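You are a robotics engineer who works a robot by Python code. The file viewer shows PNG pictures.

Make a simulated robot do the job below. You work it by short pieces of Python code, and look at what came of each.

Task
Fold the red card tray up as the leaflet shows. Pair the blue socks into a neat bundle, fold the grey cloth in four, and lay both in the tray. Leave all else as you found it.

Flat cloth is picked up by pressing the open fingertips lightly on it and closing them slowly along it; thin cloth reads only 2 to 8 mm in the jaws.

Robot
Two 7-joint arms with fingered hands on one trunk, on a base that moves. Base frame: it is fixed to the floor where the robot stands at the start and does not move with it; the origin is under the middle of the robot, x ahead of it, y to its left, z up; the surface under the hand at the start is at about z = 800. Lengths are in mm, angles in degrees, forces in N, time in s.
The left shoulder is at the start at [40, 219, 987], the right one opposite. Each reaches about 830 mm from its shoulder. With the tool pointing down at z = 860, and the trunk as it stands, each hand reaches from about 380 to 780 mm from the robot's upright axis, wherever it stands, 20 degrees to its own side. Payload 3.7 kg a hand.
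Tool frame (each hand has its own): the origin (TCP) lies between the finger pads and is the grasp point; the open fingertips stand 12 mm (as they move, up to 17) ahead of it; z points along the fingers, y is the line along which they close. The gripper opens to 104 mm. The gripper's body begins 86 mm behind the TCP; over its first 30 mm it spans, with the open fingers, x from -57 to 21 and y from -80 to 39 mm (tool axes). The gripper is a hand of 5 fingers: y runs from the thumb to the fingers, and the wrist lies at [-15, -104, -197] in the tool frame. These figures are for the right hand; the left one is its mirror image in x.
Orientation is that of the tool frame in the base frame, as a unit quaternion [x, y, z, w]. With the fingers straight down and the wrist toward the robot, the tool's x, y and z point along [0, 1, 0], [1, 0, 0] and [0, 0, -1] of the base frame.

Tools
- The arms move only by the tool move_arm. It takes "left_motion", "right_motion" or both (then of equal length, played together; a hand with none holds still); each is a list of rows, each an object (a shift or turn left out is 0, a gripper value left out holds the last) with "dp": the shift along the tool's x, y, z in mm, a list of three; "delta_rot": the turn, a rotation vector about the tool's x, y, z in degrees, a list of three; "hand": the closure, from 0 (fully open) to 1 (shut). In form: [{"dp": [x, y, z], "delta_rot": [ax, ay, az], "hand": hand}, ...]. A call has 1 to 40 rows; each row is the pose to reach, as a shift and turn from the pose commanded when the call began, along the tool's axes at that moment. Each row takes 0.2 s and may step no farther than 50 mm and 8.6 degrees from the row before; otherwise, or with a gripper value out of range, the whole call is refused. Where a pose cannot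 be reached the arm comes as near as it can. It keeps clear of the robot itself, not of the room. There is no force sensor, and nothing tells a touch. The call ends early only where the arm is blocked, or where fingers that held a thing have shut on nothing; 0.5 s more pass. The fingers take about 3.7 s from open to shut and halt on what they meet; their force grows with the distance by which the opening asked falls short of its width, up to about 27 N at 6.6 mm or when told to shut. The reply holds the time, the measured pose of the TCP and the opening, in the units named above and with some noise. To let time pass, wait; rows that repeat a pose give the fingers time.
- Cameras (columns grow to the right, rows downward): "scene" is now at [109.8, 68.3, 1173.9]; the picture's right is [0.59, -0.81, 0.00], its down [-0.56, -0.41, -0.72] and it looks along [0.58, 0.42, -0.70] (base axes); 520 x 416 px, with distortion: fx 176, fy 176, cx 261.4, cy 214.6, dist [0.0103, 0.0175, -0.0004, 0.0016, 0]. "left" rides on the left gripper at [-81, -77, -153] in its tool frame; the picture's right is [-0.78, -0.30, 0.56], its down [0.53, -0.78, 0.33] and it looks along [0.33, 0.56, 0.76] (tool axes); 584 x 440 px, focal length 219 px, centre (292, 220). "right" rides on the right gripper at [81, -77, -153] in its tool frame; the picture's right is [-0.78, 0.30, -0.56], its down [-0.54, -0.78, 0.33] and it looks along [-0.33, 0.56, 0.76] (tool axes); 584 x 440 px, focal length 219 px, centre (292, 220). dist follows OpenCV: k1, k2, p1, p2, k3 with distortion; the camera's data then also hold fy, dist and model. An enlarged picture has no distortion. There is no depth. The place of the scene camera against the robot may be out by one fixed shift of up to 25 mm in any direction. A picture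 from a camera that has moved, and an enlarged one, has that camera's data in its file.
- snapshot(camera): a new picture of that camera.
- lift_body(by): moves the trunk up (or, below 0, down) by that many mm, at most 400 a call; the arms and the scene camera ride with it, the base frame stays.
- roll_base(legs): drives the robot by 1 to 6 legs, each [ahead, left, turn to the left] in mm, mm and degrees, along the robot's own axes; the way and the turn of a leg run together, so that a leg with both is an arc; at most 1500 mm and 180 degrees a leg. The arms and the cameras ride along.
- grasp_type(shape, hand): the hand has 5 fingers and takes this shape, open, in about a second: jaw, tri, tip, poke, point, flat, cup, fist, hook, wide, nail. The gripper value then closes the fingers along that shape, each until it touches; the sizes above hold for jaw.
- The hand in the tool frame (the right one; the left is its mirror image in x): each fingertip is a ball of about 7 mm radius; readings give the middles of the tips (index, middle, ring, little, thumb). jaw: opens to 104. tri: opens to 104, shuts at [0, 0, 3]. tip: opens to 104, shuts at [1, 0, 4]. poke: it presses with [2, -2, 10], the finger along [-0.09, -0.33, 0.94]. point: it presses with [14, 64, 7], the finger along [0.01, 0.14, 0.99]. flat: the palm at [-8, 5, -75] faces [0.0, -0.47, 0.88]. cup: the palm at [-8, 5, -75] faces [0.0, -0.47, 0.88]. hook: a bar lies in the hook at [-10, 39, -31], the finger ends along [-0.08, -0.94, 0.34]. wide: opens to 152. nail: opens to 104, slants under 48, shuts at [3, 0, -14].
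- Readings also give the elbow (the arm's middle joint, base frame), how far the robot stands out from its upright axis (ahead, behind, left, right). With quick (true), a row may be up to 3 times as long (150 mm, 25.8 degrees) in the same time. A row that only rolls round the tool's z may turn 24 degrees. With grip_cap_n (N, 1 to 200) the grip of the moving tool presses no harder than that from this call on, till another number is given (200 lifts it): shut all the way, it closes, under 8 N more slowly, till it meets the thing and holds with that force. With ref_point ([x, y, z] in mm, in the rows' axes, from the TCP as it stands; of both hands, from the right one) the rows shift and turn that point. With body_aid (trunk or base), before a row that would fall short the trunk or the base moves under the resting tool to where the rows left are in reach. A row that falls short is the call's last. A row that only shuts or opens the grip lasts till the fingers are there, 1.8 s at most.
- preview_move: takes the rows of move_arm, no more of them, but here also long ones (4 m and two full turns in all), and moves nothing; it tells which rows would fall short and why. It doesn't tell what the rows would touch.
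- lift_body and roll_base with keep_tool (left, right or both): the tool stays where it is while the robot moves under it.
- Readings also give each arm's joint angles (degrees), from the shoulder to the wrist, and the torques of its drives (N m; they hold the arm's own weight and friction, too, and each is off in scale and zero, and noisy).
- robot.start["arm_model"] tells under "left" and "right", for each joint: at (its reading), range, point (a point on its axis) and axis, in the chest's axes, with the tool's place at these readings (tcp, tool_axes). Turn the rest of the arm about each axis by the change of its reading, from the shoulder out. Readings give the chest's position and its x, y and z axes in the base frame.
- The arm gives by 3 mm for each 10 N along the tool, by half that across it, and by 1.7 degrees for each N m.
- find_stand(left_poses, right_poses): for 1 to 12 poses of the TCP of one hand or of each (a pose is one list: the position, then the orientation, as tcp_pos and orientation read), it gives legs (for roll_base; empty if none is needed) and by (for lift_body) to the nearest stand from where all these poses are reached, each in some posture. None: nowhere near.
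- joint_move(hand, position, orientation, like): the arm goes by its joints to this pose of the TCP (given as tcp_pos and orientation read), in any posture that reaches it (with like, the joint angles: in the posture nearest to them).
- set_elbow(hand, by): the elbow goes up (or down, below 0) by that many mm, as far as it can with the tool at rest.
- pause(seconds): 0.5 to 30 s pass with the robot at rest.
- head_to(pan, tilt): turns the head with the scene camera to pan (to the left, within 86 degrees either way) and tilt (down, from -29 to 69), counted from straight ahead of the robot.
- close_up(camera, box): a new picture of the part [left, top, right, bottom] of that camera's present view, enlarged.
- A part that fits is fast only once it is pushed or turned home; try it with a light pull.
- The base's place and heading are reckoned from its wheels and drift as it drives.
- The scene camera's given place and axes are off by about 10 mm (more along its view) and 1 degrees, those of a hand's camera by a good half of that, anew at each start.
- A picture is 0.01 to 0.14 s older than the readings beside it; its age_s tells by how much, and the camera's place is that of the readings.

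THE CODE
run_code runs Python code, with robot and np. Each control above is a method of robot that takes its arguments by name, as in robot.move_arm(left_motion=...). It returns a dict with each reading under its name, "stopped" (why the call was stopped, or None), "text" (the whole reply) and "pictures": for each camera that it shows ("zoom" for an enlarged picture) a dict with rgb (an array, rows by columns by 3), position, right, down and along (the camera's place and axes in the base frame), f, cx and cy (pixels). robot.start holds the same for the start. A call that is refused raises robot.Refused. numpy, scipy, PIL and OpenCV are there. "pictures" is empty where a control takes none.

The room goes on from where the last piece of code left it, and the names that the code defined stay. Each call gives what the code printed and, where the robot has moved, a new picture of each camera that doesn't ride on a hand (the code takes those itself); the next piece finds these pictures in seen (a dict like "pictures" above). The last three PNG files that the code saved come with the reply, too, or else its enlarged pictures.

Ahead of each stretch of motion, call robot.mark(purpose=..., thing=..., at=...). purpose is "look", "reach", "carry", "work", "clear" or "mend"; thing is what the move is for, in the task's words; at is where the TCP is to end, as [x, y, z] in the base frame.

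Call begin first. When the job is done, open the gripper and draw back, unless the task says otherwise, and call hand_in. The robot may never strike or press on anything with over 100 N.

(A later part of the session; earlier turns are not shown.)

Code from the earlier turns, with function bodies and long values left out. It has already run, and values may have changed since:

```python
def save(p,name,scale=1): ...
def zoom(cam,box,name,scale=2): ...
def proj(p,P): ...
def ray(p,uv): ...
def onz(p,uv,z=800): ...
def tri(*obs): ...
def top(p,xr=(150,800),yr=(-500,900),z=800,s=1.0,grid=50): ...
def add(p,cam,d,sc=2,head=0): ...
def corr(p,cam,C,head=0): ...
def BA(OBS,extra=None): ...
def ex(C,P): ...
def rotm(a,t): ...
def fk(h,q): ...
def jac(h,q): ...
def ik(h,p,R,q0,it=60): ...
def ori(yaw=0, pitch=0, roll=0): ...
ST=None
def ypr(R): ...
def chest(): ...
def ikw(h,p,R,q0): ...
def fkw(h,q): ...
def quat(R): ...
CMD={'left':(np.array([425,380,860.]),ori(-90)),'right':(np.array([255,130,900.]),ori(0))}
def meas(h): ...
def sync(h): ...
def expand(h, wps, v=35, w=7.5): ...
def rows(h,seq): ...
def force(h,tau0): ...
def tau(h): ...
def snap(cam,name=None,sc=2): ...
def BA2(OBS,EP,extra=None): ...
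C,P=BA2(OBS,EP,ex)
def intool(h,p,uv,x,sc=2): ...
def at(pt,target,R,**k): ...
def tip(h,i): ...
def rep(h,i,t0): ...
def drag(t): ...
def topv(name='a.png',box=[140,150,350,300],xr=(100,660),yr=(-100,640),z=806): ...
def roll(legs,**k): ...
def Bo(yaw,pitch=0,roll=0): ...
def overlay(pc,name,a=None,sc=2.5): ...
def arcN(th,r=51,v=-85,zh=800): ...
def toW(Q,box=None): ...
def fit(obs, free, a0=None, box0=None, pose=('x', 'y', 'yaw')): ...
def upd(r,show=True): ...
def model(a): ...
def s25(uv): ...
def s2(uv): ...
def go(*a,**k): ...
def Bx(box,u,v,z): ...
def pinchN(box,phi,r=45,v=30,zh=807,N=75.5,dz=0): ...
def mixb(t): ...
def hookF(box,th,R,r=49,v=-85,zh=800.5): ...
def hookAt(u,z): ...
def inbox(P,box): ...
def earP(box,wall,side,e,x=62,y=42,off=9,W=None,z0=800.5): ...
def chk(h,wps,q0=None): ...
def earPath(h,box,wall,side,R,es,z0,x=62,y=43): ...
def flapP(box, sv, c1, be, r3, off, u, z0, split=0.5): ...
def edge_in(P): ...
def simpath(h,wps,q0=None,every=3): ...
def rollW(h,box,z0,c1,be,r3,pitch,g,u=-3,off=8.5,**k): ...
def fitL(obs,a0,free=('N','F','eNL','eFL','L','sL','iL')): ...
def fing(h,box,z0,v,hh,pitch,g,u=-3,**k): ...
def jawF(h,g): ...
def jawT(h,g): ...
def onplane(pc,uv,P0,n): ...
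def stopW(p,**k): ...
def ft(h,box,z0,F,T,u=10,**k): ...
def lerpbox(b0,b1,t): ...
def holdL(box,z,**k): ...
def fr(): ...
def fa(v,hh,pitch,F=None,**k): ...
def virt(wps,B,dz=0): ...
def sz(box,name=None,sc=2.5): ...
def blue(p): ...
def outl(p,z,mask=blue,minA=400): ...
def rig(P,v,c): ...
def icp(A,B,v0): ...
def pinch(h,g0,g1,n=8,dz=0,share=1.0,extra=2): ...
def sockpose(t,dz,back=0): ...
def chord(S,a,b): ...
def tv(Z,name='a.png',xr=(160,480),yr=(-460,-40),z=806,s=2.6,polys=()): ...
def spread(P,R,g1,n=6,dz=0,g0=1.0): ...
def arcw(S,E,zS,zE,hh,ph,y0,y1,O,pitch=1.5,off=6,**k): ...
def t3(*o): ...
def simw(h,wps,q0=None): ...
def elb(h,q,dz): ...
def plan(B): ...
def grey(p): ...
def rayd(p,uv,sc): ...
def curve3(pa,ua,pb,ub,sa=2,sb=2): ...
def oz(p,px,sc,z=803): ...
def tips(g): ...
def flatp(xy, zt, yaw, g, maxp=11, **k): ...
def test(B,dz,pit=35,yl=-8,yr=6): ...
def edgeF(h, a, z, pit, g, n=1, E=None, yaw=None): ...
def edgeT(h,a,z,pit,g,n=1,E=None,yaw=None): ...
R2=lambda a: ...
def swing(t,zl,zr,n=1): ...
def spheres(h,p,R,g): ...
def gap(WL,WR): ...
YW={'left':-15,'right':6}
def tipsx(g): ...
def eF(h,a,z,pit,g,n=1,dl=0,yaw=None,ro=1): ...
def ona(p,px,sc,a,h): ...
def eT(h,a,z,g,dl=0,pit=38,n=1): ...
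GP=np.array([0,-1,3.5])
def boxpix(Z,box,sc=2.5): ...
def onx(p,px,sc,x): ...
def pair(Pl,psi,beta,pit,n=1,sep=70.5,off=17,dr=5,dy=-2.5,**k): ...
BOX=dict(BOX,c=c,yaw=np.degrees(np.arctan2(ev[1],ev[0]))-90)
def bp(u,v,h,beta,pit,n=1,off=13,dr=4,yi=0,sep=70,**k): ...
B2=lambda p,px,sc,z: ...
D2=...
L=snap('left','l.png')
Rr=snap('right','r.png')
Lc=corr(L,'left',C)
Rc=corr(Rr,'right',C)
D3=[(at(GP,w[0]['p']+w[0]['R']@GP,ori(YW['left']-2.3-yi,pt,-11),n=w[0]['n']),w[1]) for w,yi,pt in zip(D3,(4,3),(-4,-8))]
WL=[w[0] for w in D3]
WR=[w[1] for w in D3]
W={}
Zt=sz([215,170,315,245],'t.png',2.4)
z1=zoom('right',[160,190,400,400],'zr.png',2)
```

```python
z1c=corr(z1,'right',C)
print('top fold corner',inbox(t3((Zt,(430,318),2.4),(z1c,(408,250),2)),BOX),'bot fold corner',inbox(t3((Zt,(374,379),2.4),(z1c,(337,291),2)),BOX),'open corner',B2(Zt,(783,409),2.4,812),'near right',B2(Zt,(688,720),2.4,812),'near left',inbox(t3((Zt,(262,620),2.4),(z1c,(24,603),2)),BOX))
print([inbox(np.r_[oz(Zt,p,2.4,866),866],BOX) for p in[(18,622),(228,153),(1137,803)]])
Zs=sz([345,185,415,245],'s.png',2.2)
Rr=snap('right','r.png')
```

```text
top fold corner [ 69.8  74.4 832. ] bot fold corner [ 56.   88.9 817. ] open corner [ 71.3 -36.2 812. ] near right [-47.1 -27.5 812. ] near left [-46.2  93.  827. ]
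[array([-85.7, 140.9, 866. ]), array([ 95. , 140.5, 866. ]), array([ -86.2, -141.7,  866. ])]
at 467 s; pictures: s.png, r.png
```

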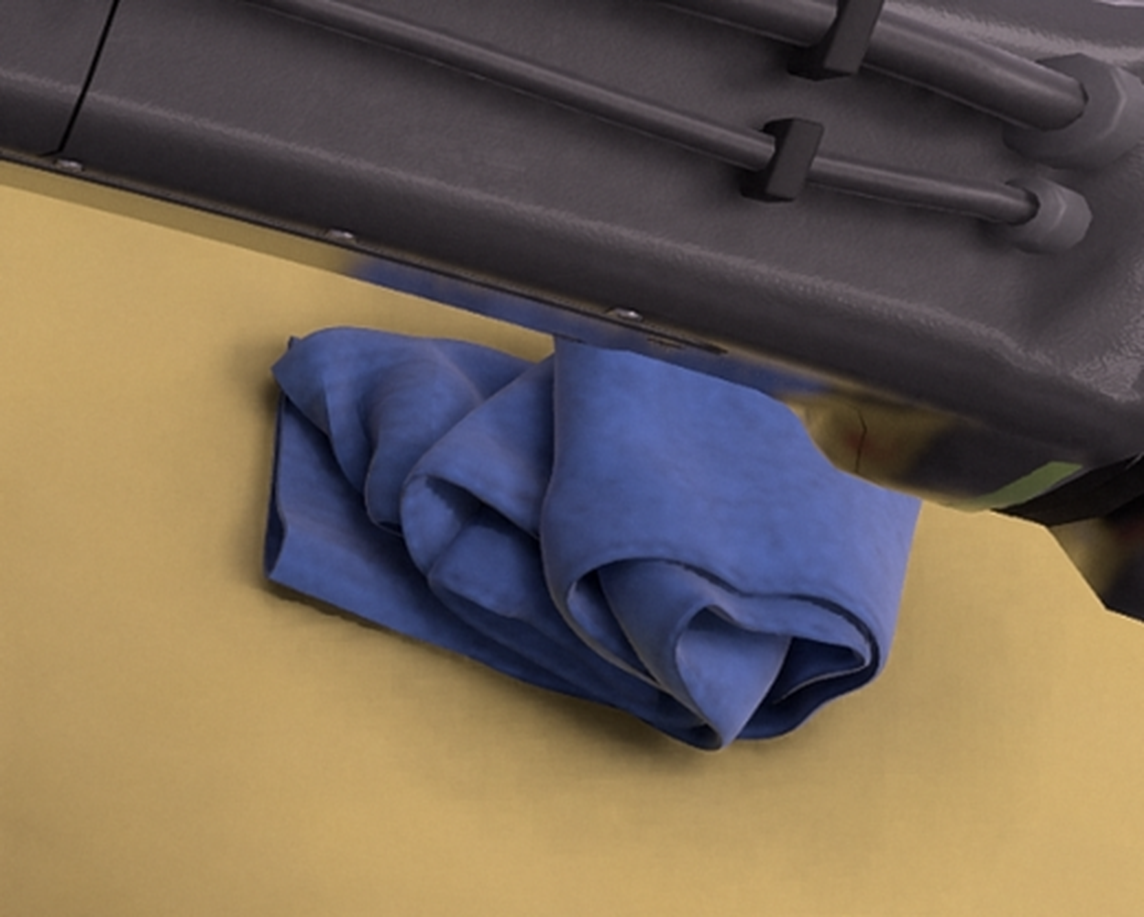

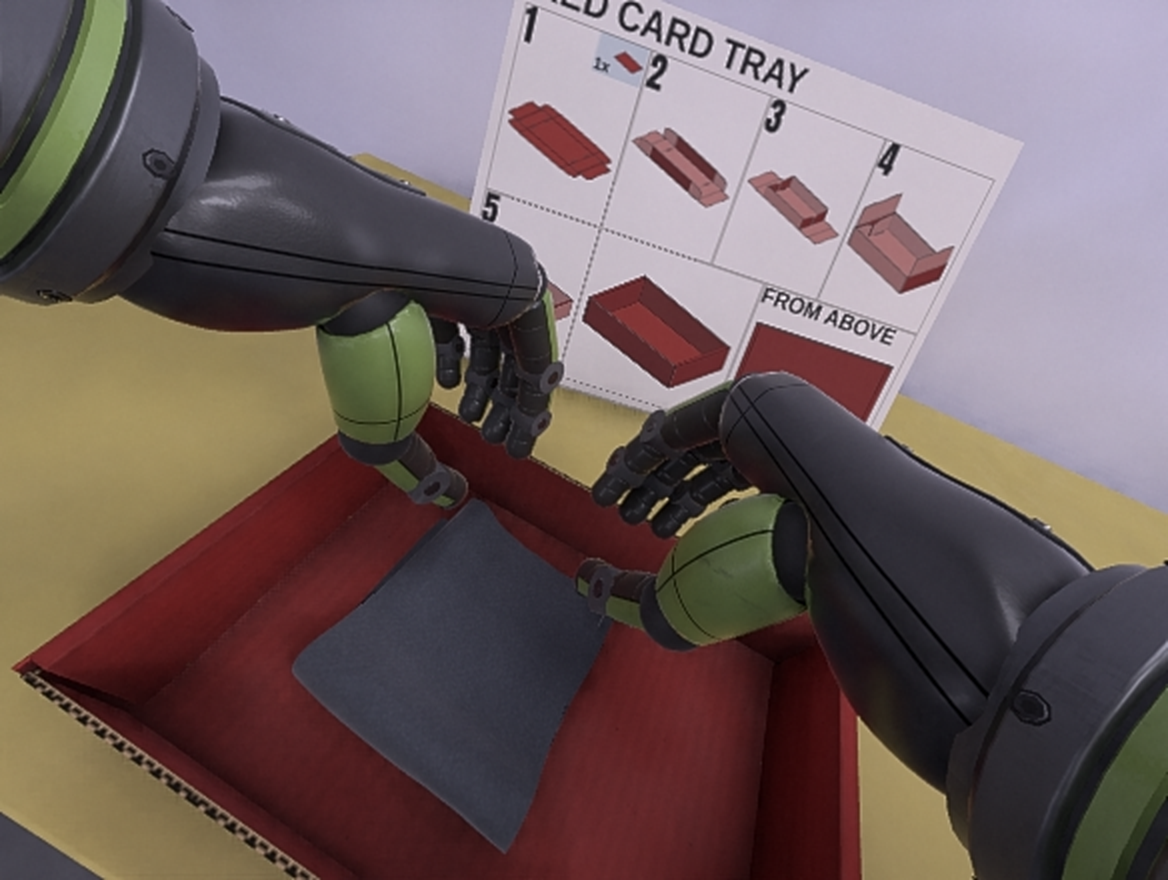

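```python
BOX=dict(BOX,c=Bx(BOX,4.5,0,0)[:2])
for nm,p,z in[('cuff near',(268,580),804),('cuff far',(292,338),804),('near tip',(718,750),808),('bend near',(880,670),825),('bend far',(920,502),825),('heel near',(545,540),840),('toe',(403,510),825)]: print(nm,oz(Zs,p,2.2,z))
HR=dict(p=np.array([325,-120,935.]),R=ori(68,0),g=0,n=12)
WR=[dict(p=np.array([365,200,940.]),R=ori(10,8,18),g=0.7,n=2),HR]
WL=[dict(p=np.array([365,375,945.]),R=ori(-15,10,-9),g=0.65,n=2),dict(p=np.array([230,540,965.]),R=ori(-5,12,0),g=0,n=12)]
simpath('right',WR+[dict(p=np.array([325,-130,812.]),R=ori(68,0))],every=6); simpath('left',WL,every=7); gap(WL,WR)
r=go(left=WL,right=WR,preview=True)
```

```text
cuff near [309.9 -64.8]
cuff far [382.9 -87.7]
near tip [ 268.8 -146.7]
bend near [ 280.3 -174.3]
bend far [ 326.2 -199.3]
heel near [ 298.3 -104.4]
toe [315.8 -86.6]
0 [368. 229. 922.] [ 76.  35. -83. 103.  40. -58.  81.] elbow [ 136. -141. 1077.] err 0.0
6 [348.  67. 938.] [ 83.  60. -86. 102.  84. -45.  16.] elbow [  58. -246. 1120.] err 0.0
12 [328. -93. 935.] [ 81.  70. -80.  84. 116. -66. -50.] elbow [  13. -276. 1122.] err 0.0
17 [ 325. -130.  812.] [ 68.  67. -82.  73. 122. -58. -72.] elbow [  19. -268. 1086.] err 0.0
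0 [373. 350. 928.] [ 57.  31. -50.  95.  49. -65.  30.] elbow [  44.  612. 1001.] err 0.0
7 [298. 458. 955.] [ 51.  53. -43. 116.  51. -70.  37.] elbow [ -38.  696. 1024.] err 0.0
13 [230. 540. 965.] [ 41.  75. -37. 129.  54. -63.  42.] elbow [-137.  747. 1081.] err 0.0
14 14 [(45, 0, 0), (92, 0, 0), (133, 0, 0), (175, 0, 0), (216, 0, 0), (258, 0, 0), (300, 0, 0), (342, 0, 0), (384, 0, 0), (422, 9, 9), (458, 9, 9), (494, 9, 9), (526, 0, 10), (558, 0, 10)]
every row is in reach
left fingertips at the last pose, as now bent (base frame): [[250.0, 534.0, 965.0], [252.0, 551.0, 965.0], [252.0, 567.0, 969.0], [253.0, 583.0, 981.0], [212.0, 544.0, 958.0]]
right fingertips at the last pose, as now bent (base frame): [[326.0, -100.0, 932.0], [342.0, -106.0, 932.0], [358.0, -112.0, 936.0], [372.0, -116.0, 948.0], [317.0, -138.0, 933.0]]
at 467 s; pictures: scene
```

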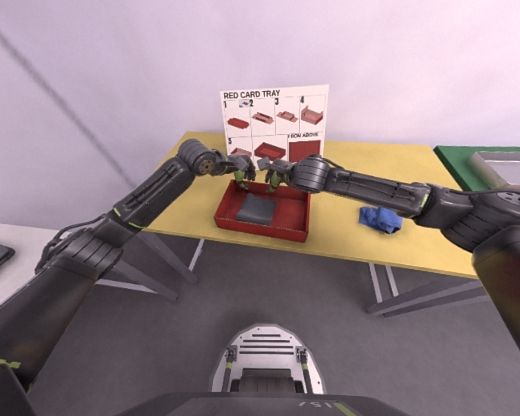

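```python
robot.mark(purpose='reach',thing='blue socks',at=[325,-120,935])
WR=[dict(p=np.array([365,200,940.]),R=ori(10,8,18),g=0.68,n=2),dict(HR,n=13)]
WL=[dict(p=np.array([365,375,945.]),R=ori(-15,10,-9),g=0.68,n=2),dict(p=np.array([250,530,965.]),R=ori(-5,10,0),g=0,n=13)]
r=go(left=WL,right=WR)
Zs=sz([345,185,415,245],'s.png',2.2)
zr=zoom('right',[190,240,380,410],'zr.png',2)
ZT2=sz([210,165,320,250],'t.png',2.2)
```

```text
left [251.2 531.3 964.9] err [ 1.2  1.3 -0.1] ypr [-5.3  9.9 -0. ] w 97.8 q [ 48.  68. -40. 124.  55. -69.  39.]
right [ 324.4 -119.   936. ] err [-0.6  1.   1. ] ypr [68.   0.2 -0.1] w 98.7 q [ 81.  70. -79.  79. 117. -71. -58.]
t 470.9
at 472 s; pictures: scene, s.png, zr.png, t.png
```

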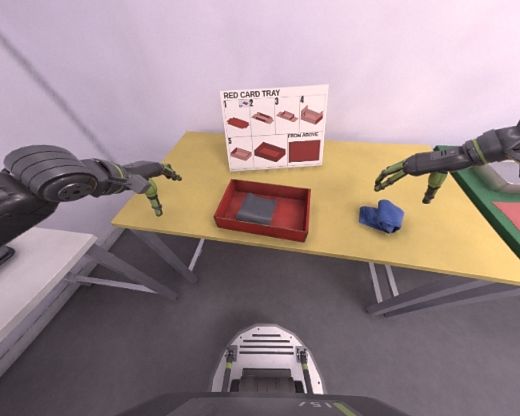

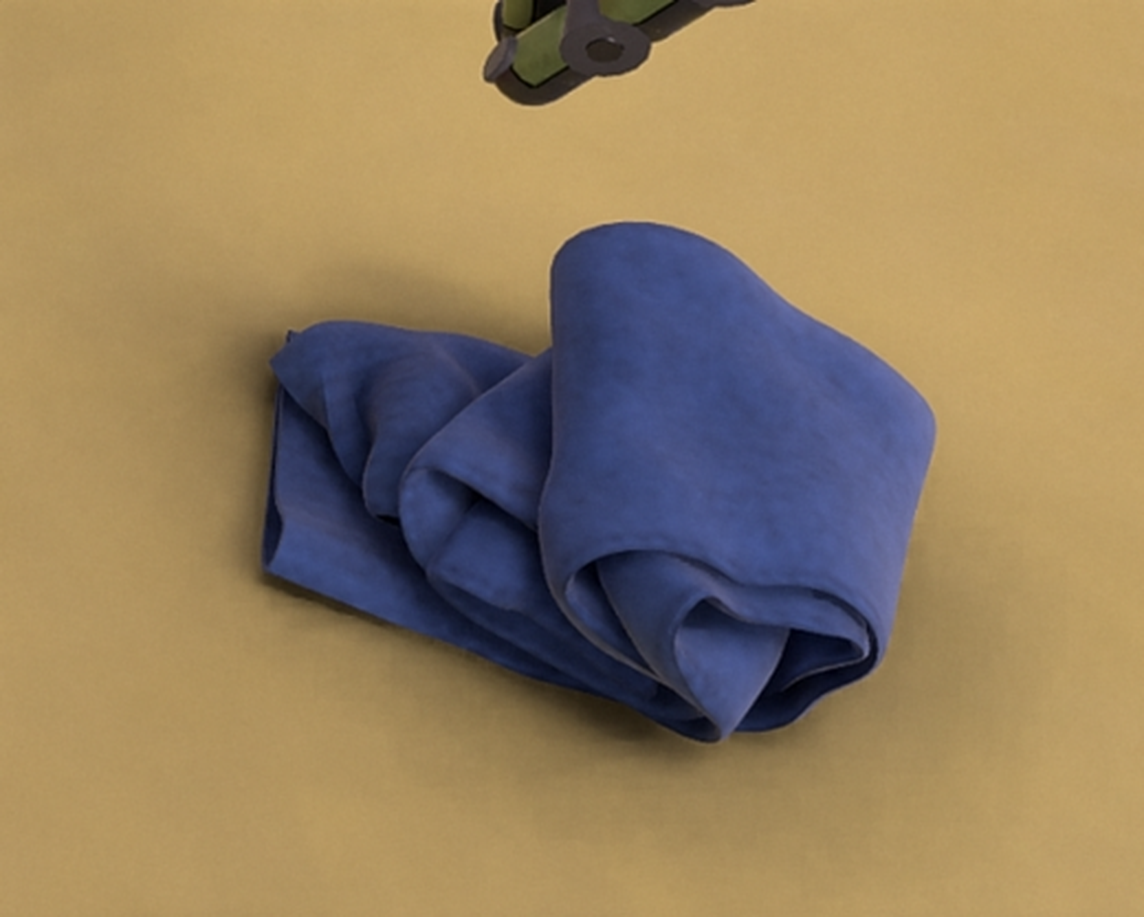

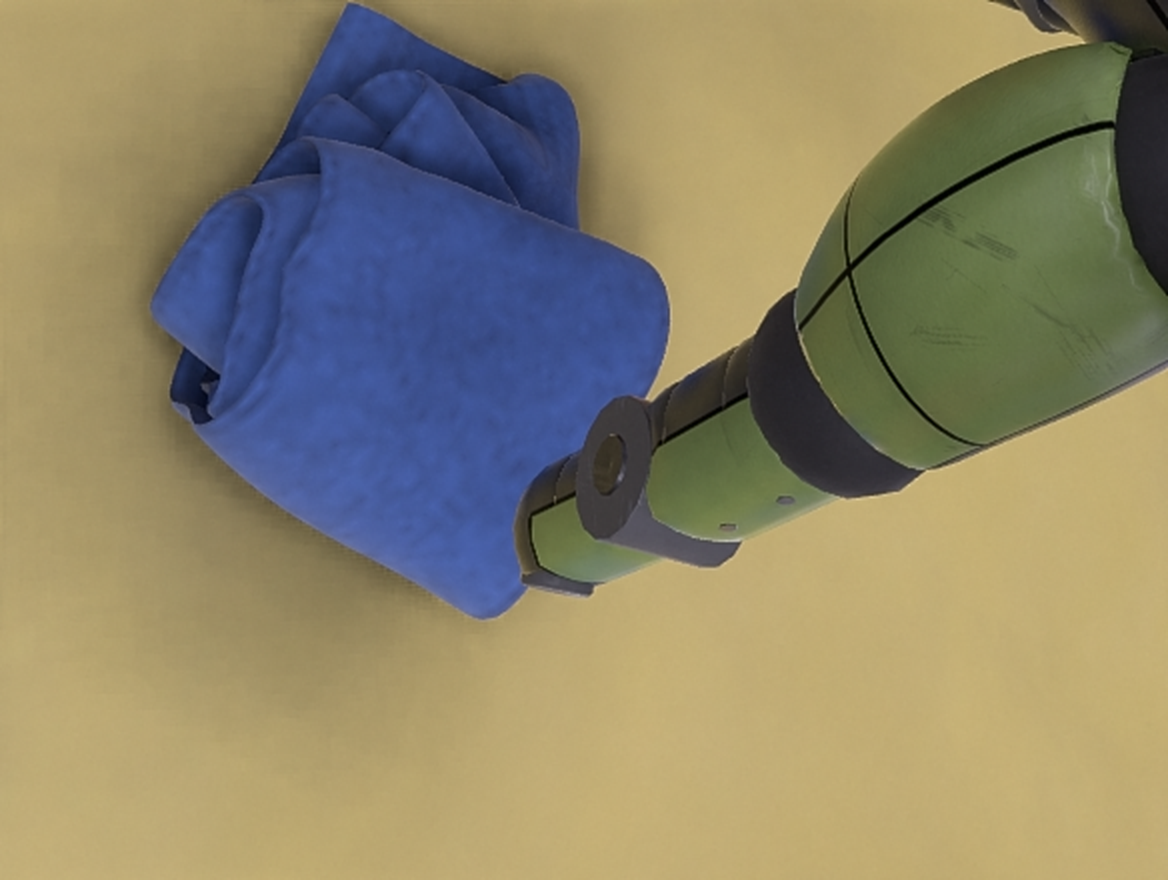

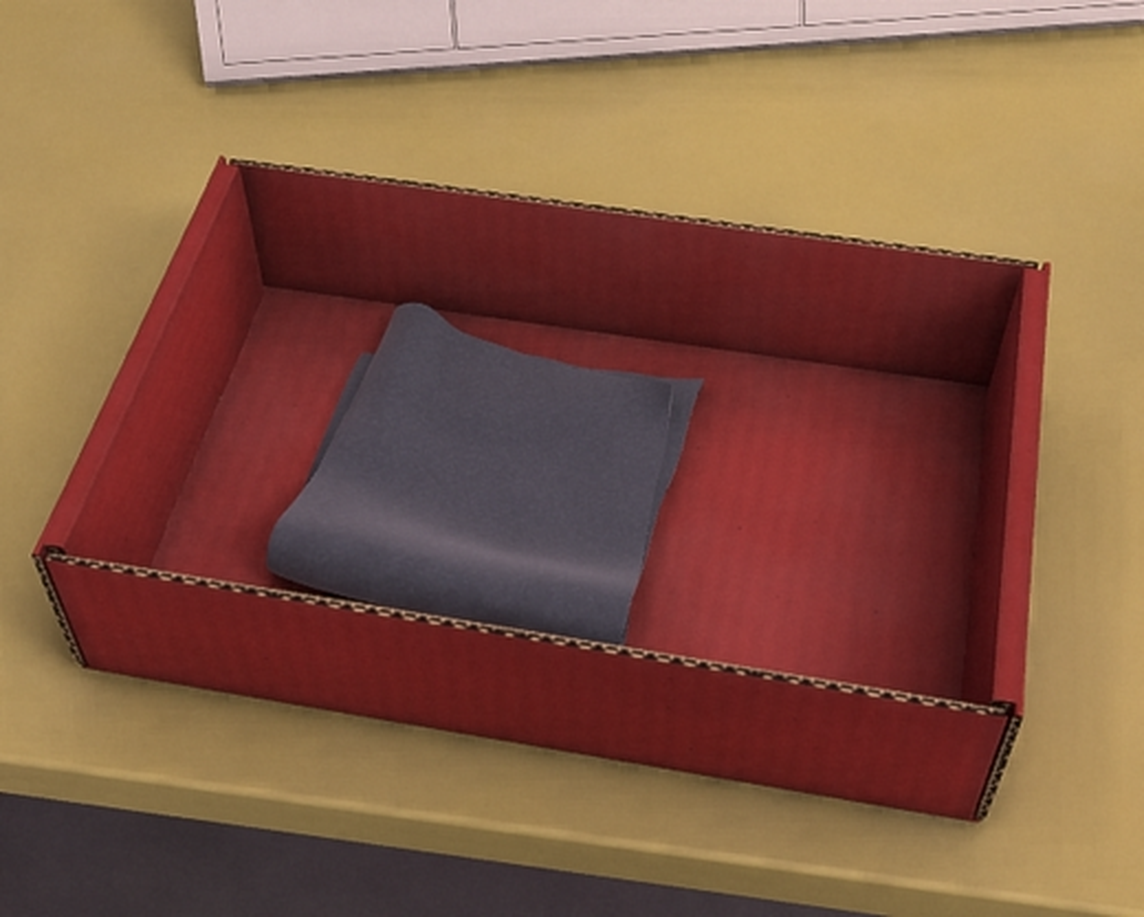

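```python
zrc=corr(zr,'right',C)
for nm,a,b in[('cuff near',(264,571),(350,3)),('near tip',(720,740),(152,310)),('heel far',(630,222),(660,275)),('bend far',(935,420),(485,617)),('bend near',(880,660),(200,430)),('heel near',(543,520),(315,140)),('toe',(403,490),(410,70)),('upper cuff',(272,365),(520,78)),('inner',(705,598),(255,197))]:
    print(nm,t3((Zs,a,2.2),(zrc,b,2)))
print(oz(Zs,(290,331),2.2,804))
tv(zrc,'a.png',xr=(240,430),yr=(-240,-30),z=825,s=5)
z3=zoom('right',[200,215,320,305],'zr2.png',2)
Z6=sz([352,197,392,232],'s.png',2.2)
```

```text
cuff near [312. -63. 807.]
near tip [ 269. -143.  813.]
heel far [ 376. -136.  859.]
bend far [ 346. -207.  829.]
bend near [ 277. -167.  834.]
heel near [ 299. -105.  840.]
toe [321. -86. 829.]
upper cuff [367. -77. 810.]
inner [ 278. -123.  852.]
[383.1 -87.7]
at 474 s; pictures: a.png, zr2.png, s.png
```

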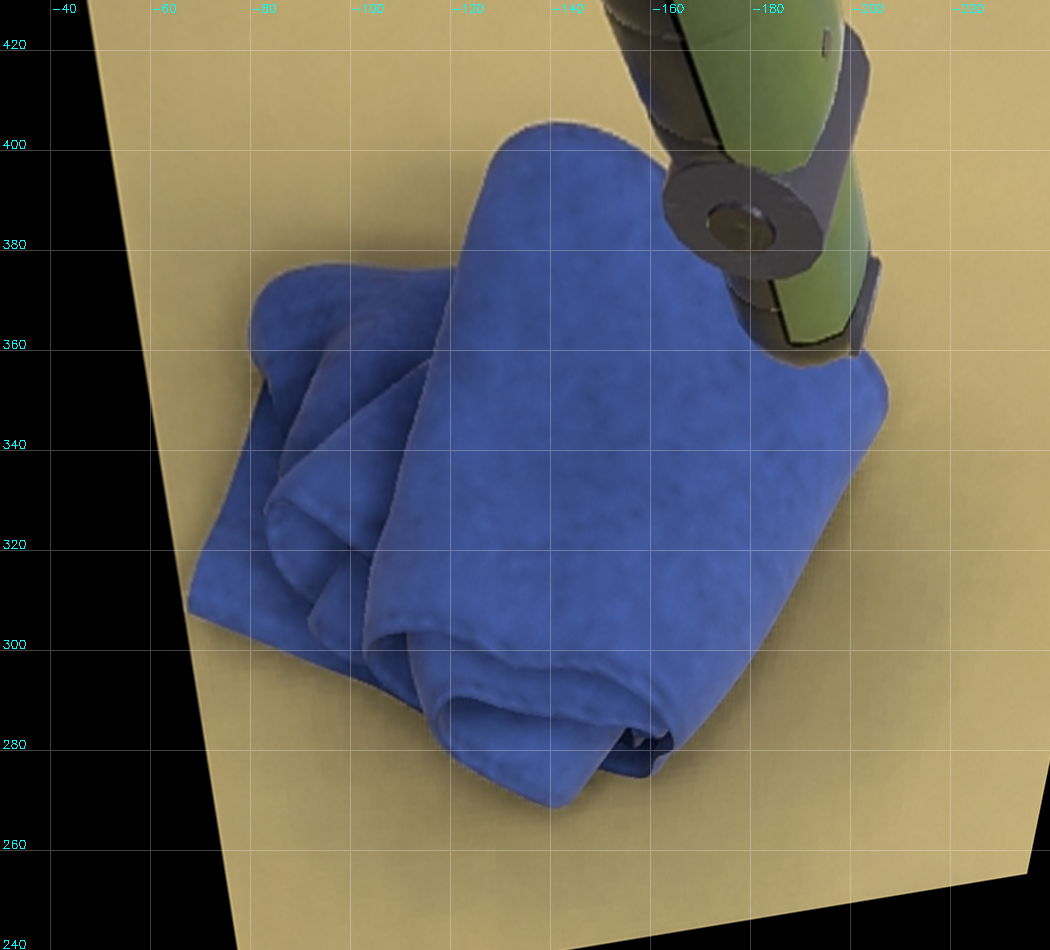

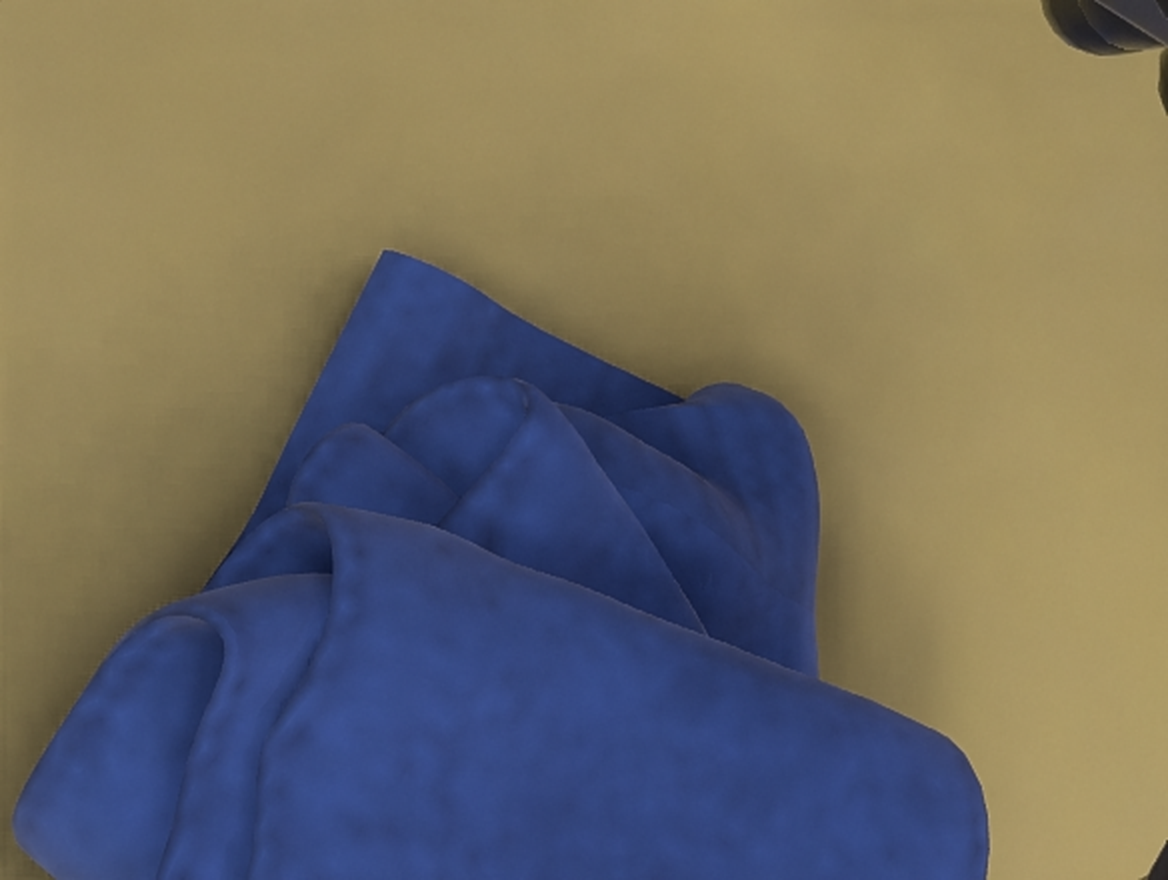

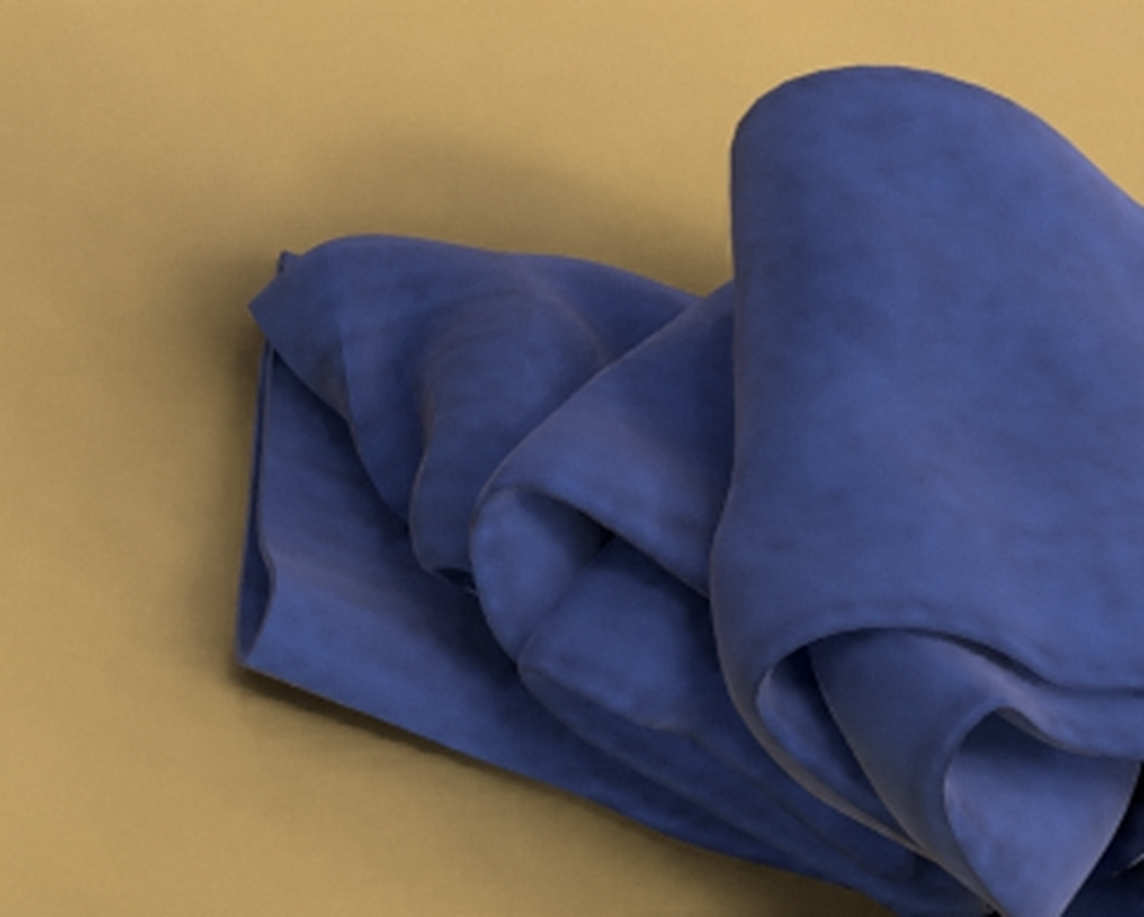

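```python
ws=np.array([np.cos(np.radians(71)),np.sin(np.radians(71)),0]); ls=np.array([ws[1],-ws[0],0])
Tb=np.array([302,-182,0.])-ws*11
PS=Tb+ws*60+[2,2,0]; print(PS)
RS=ori(71,2.5)
r=go(right=[dict(p=PS+[0,0,885],R=RS,g=0,n=2),dict(p=PS+[0,0,848],R=RS,g=0,n=3)])
tR=np.array(ST['right_joint torques'])
print(ST['right_fingertips'])
Zs=sz([340,180,420,245],'s.png',2.2)
zr=zoom('right',[190,160,400,400],'zr.png',2)
for i in (0,1,4): print(np.round(tip('right',i)),np.round((proj(Zs,tip('right',i))+0.5)*2.2))
```

```text
[ 320.  -133.7    0. ]
left [251.5 531.2 964.8] err [ 1.5  1.2 -0.2] ypr [-5.3  9.9 -0. ] w 97.8 q [ 48.  68. -40. 124.  55. -69.  39.]
right [ 319.3 -133.4  848.6] err [-0.7  0.3  0.6] ypr [71.   2.2  0. ] w 98.7 q [ 69.  69. -78.  74. 123. -64. -73.]
t 477.3
[[6.5, 57.9, 2.5], [-10.9, 58.4, 4.3], [-27.8, 60.8, -0.1], [-43.0, 56.9, -19.6], [-0.2, -59.2, 1.4]]
[332. -76. 848.] [399. 420.]
[349. -82. 847.] [399. 372.]
[ 300. -189.  845.] [946. 565.]
at 478 s; pictures: scene, s.png, zr.png
```

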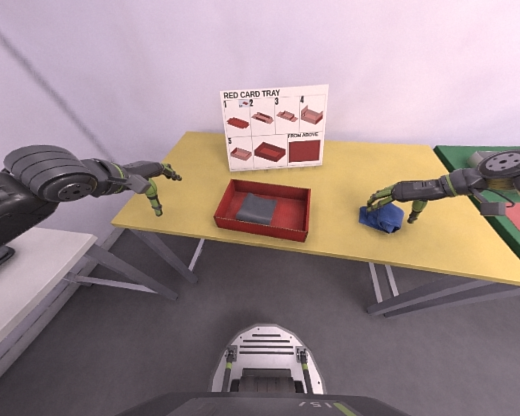

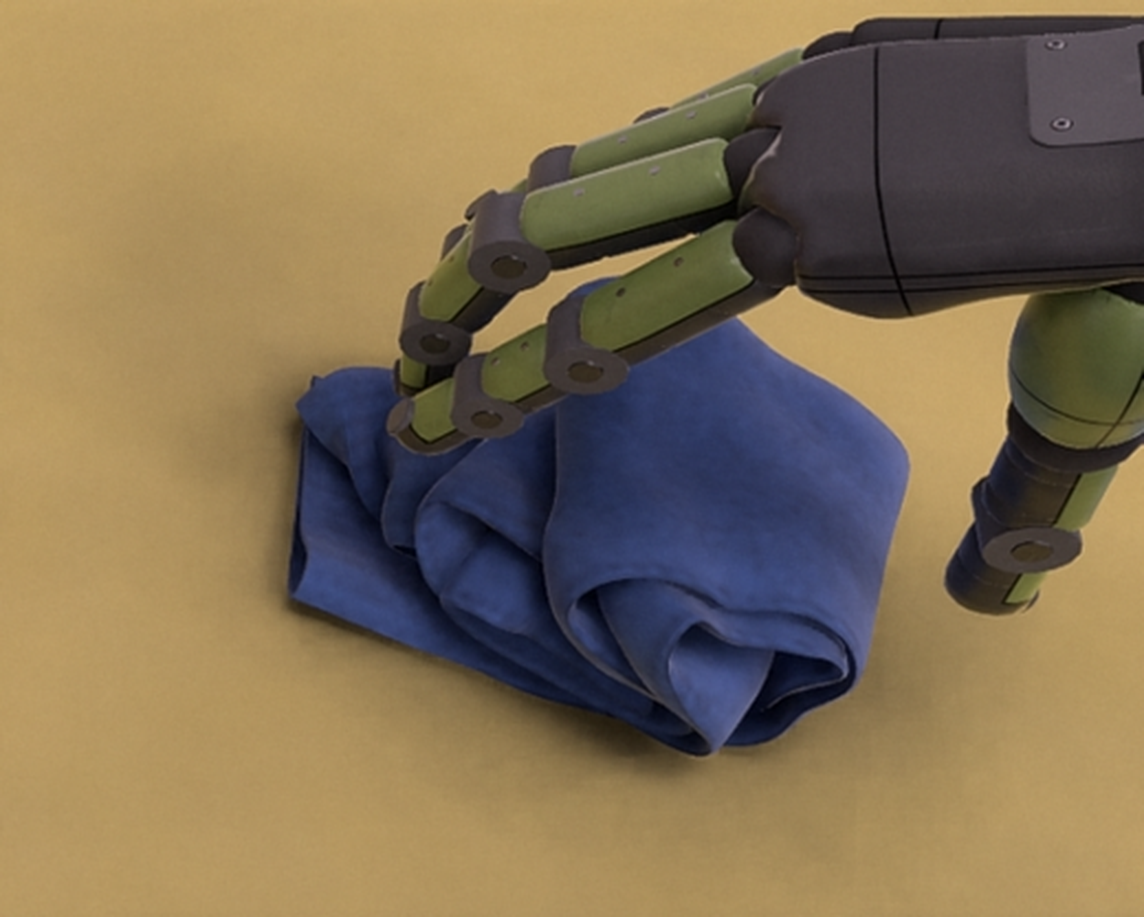

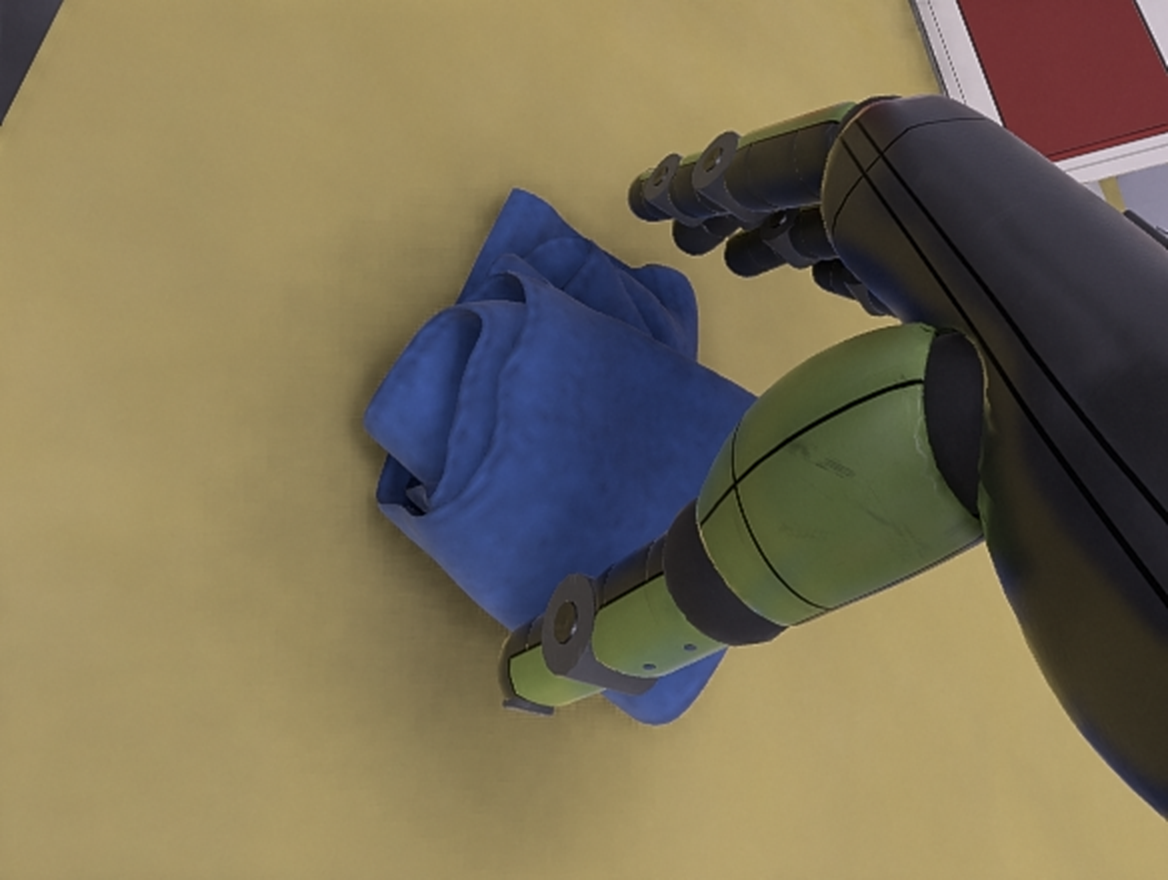

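```python
r=go(right=[dict(p=PS+[0,1,822],R=RS,g=0,n=2),dict(p=PS+[0,1,810.5],R=RS,g=0,n=3)])
rep('right',1,tR); print(ST['right_fingertips'],tip('right',4))
Zs=sz([340,185,420,245],'s.png',2.2)
zr=zoom('right',[200,160,400,380],'zr.png',2)
```

```text
left [251.4 531.4 964.8] err [ 1.4  1.4 -0.2] ypr [-5.3  9.9 -0. ] w 97.8 q [ 48.  68. -40. 124.  55. -69.  39.]
right [ 319.1 -131.8  811.1] err [-0.9  0.9  0.6] ypr [71.   2.2 -0.1] w 98.7 q [ 66.  67. -81.  71. 125. -60. -78.]
t 481.1
e [-0.9  0.9  0.6] F [ 0.2  0.2 -0.2] tip [348.5 -80.  809.1] [  6.5  57.9   2.5  -0.2 -59.2   1.4] ypr [71.   2.2 -0.1]
[[6.5, 57.9, 2.5], [-10.9, 58.4, 4.3], [-27.8, 60.8, -0.1], [-43.0, 56.9, -19.6], [-0.2, -59.2, 1.4]] [ 300.1 -187.7  807.4]
at 482 s; pictures: scene, s.png, zr.png
```

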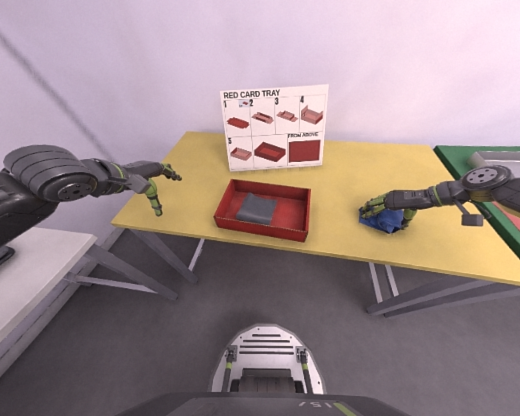

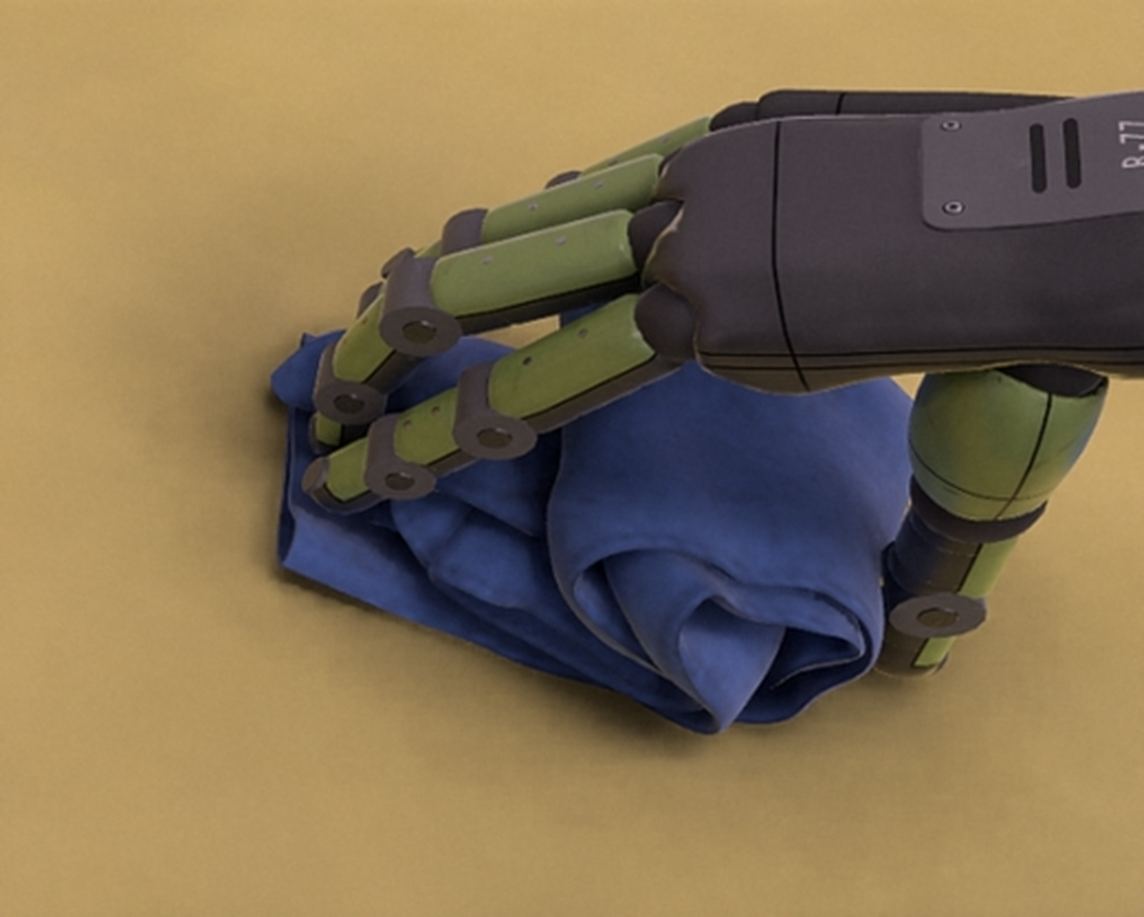

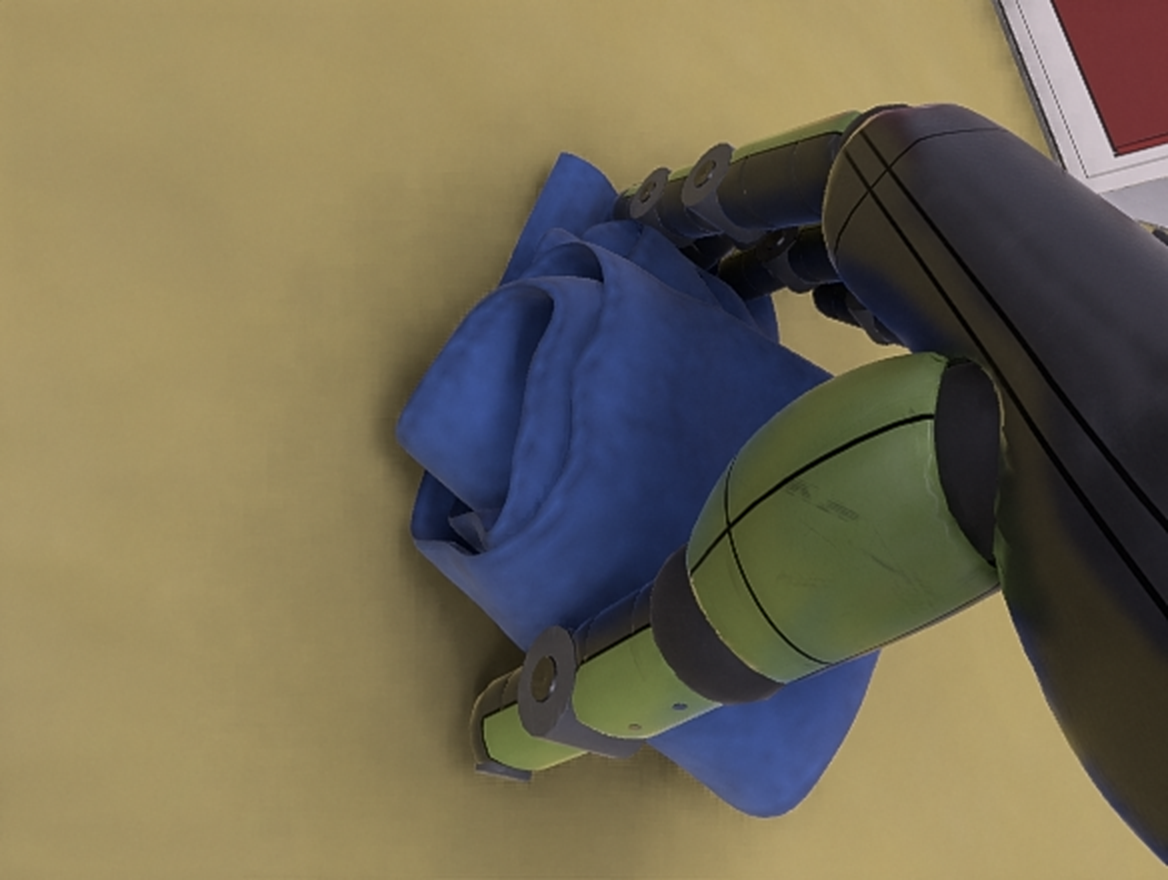

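```python
W=[dict(p=PS+[0,1,808.8],R=ori(71,2.0),g=0.02,n=1)]+[dict(p=PS+[0,1,808.8+0.6*k/11],R=ori(71,2.0),g=0.02+0.50*k/11,n=1) for k in range(1,12)]
r=go(right=W,grip_cap_n=9)
rep('right',1,tR); print(ST['right_fingertips'],tip('right',4))
Zs=sz([340,185,420,245],'s.png',2.2)
zr=zoom('right',[200,160,400,380],'zr.png',2)
```

```text
left [251.3 531.4 964.8] err [ 1.3  1.4 -0.2] ypr [-5.3  9.9 -0. ] w 97.8 q [ 48.  68. -40. 124.  55. -69.  39.]
right [ 319.3 -132.1  810.6] err [-0.7  0.6  1.2] ypr [71.   1.8 -0.1] w 63.0 q [ 67.  67. -81.  71. 125. -60. -77.]
t 486.8
e [-0.7  0.6  1.2] F [ 0.1 -0.4  1.1] tip [343.3 -94.1 807.6] [  5.4  39.8   3.9  -0.4 -31.2   2.7] ypr [71.   1.8 -0.1]
[[5.4, 39.8, 3.9], [-10.3, 43.6, 4.3], [-26.9, 41.8, 0.0], [-42.7, 44.2, -12.9], [-0.4, -31.2, 2.7]] [ 309.6 -161.6  806.9]
at 487 s; pictures: scene, s.png, zr.png
```

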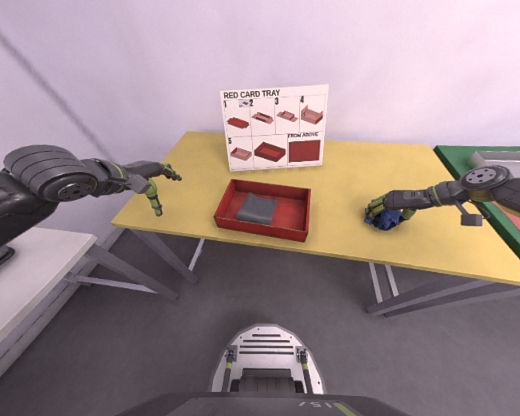

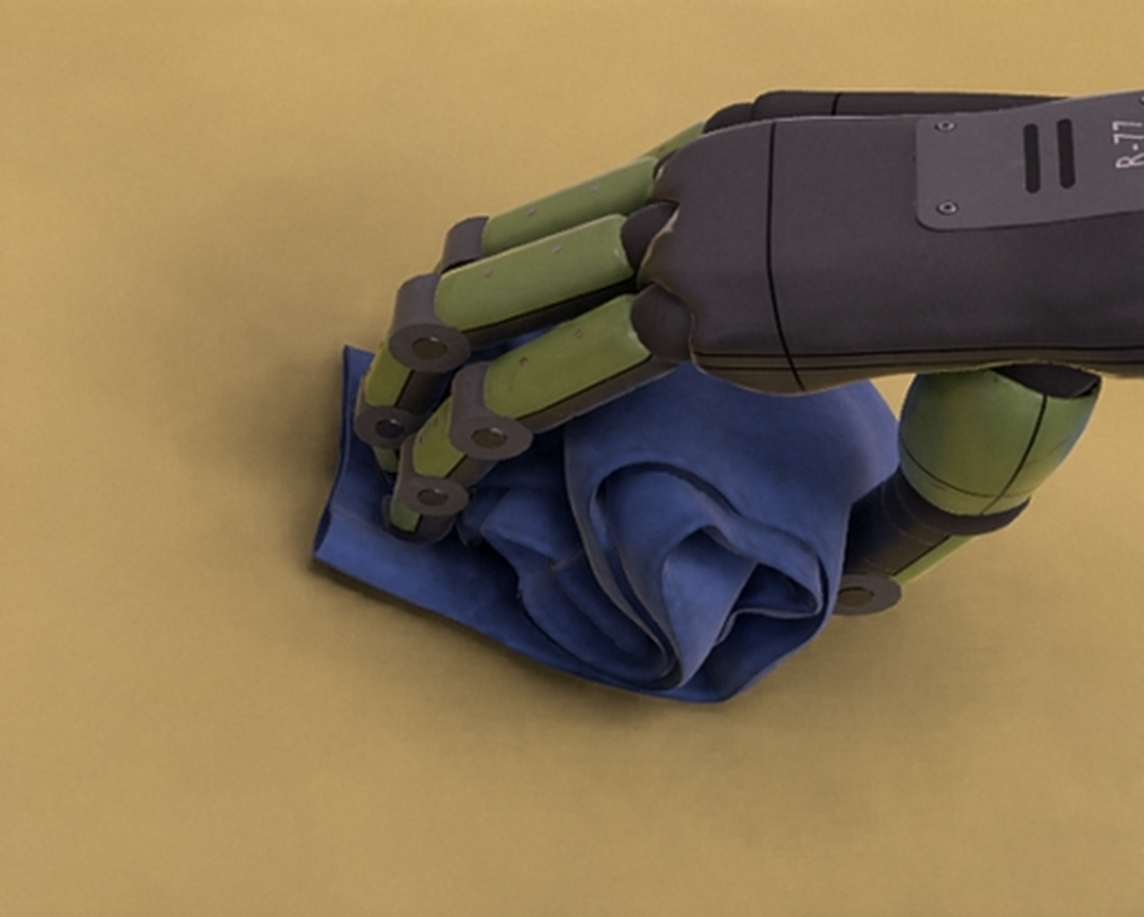

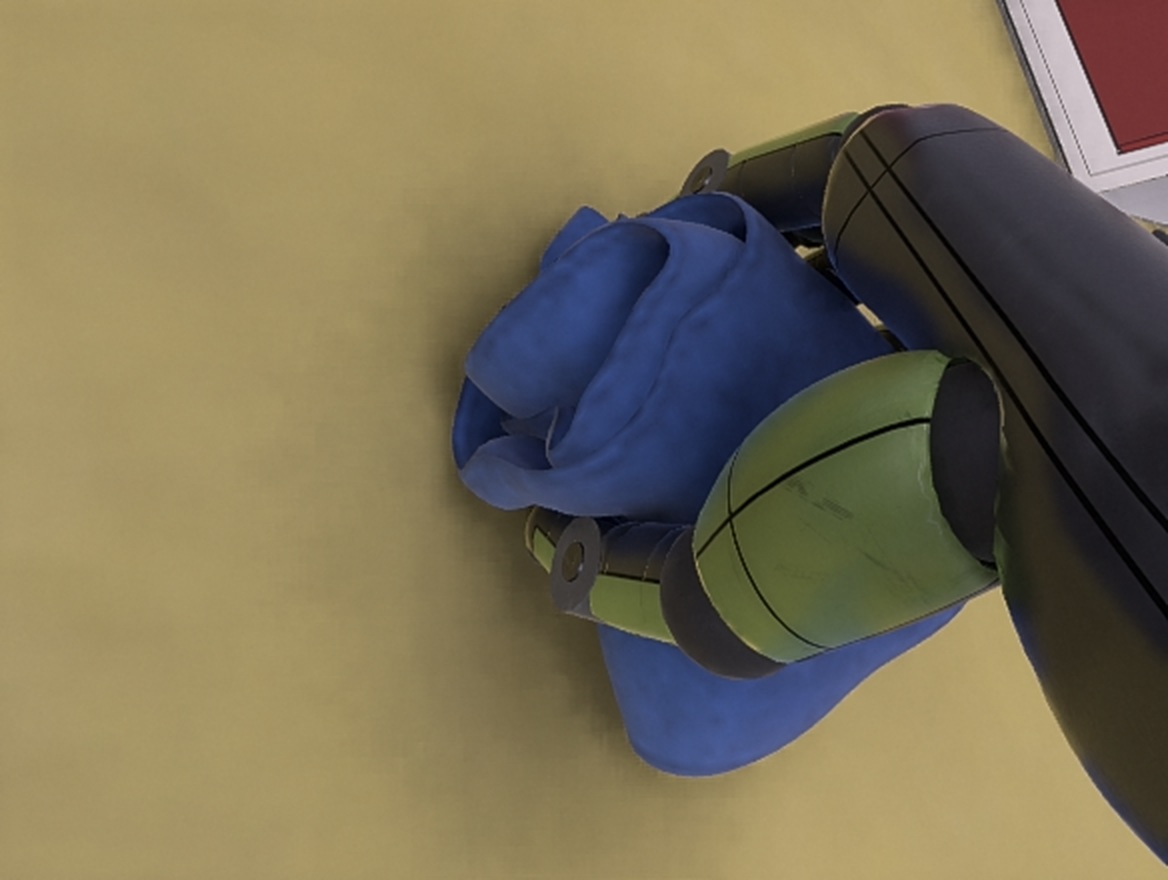

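```python
robot.mark(purpose='carry',thing='blue socks',at=[320,-133,850])
r=go(right=[dict(p=PS+[0,1,818],R=ori(71,2.0),g=0.6,n=2),dict(p=PS+[0,3,850],R=ori(71,2.0),g=0.6,n=3)])
print(ST['right_fingertips'])
Zs=sz([340,180,420,240],'s.png',2.2)
zr=zoom('right',[200,160,400,380],'zr.png',2)
```

```text
left [251.3 531.4 964.9] err [ 1.3  1.4 -0.1] ypr [-5.3  9.9 -0. ] w 97.8 q [ 48.  68. -40. 124.  55. -69.  39.]
right [ 319.4 -130.8  851.1] err [-0.6 -0.1  1.1] ypr [71.   1.9 -0.1] w 42.3 q [ 70.  69. -80.  74. 123. -64. -72.]
t 488.6
[[5.6, 27.5, 3.7], [-11.4, 28.4, 4.3], [-26.2, 28.1, 0.1], [-43.5, 30.4, -12.1], [0.1, -28.8, 3.1]]
at 489 s; pictures: scene, s.png, zr.png
```

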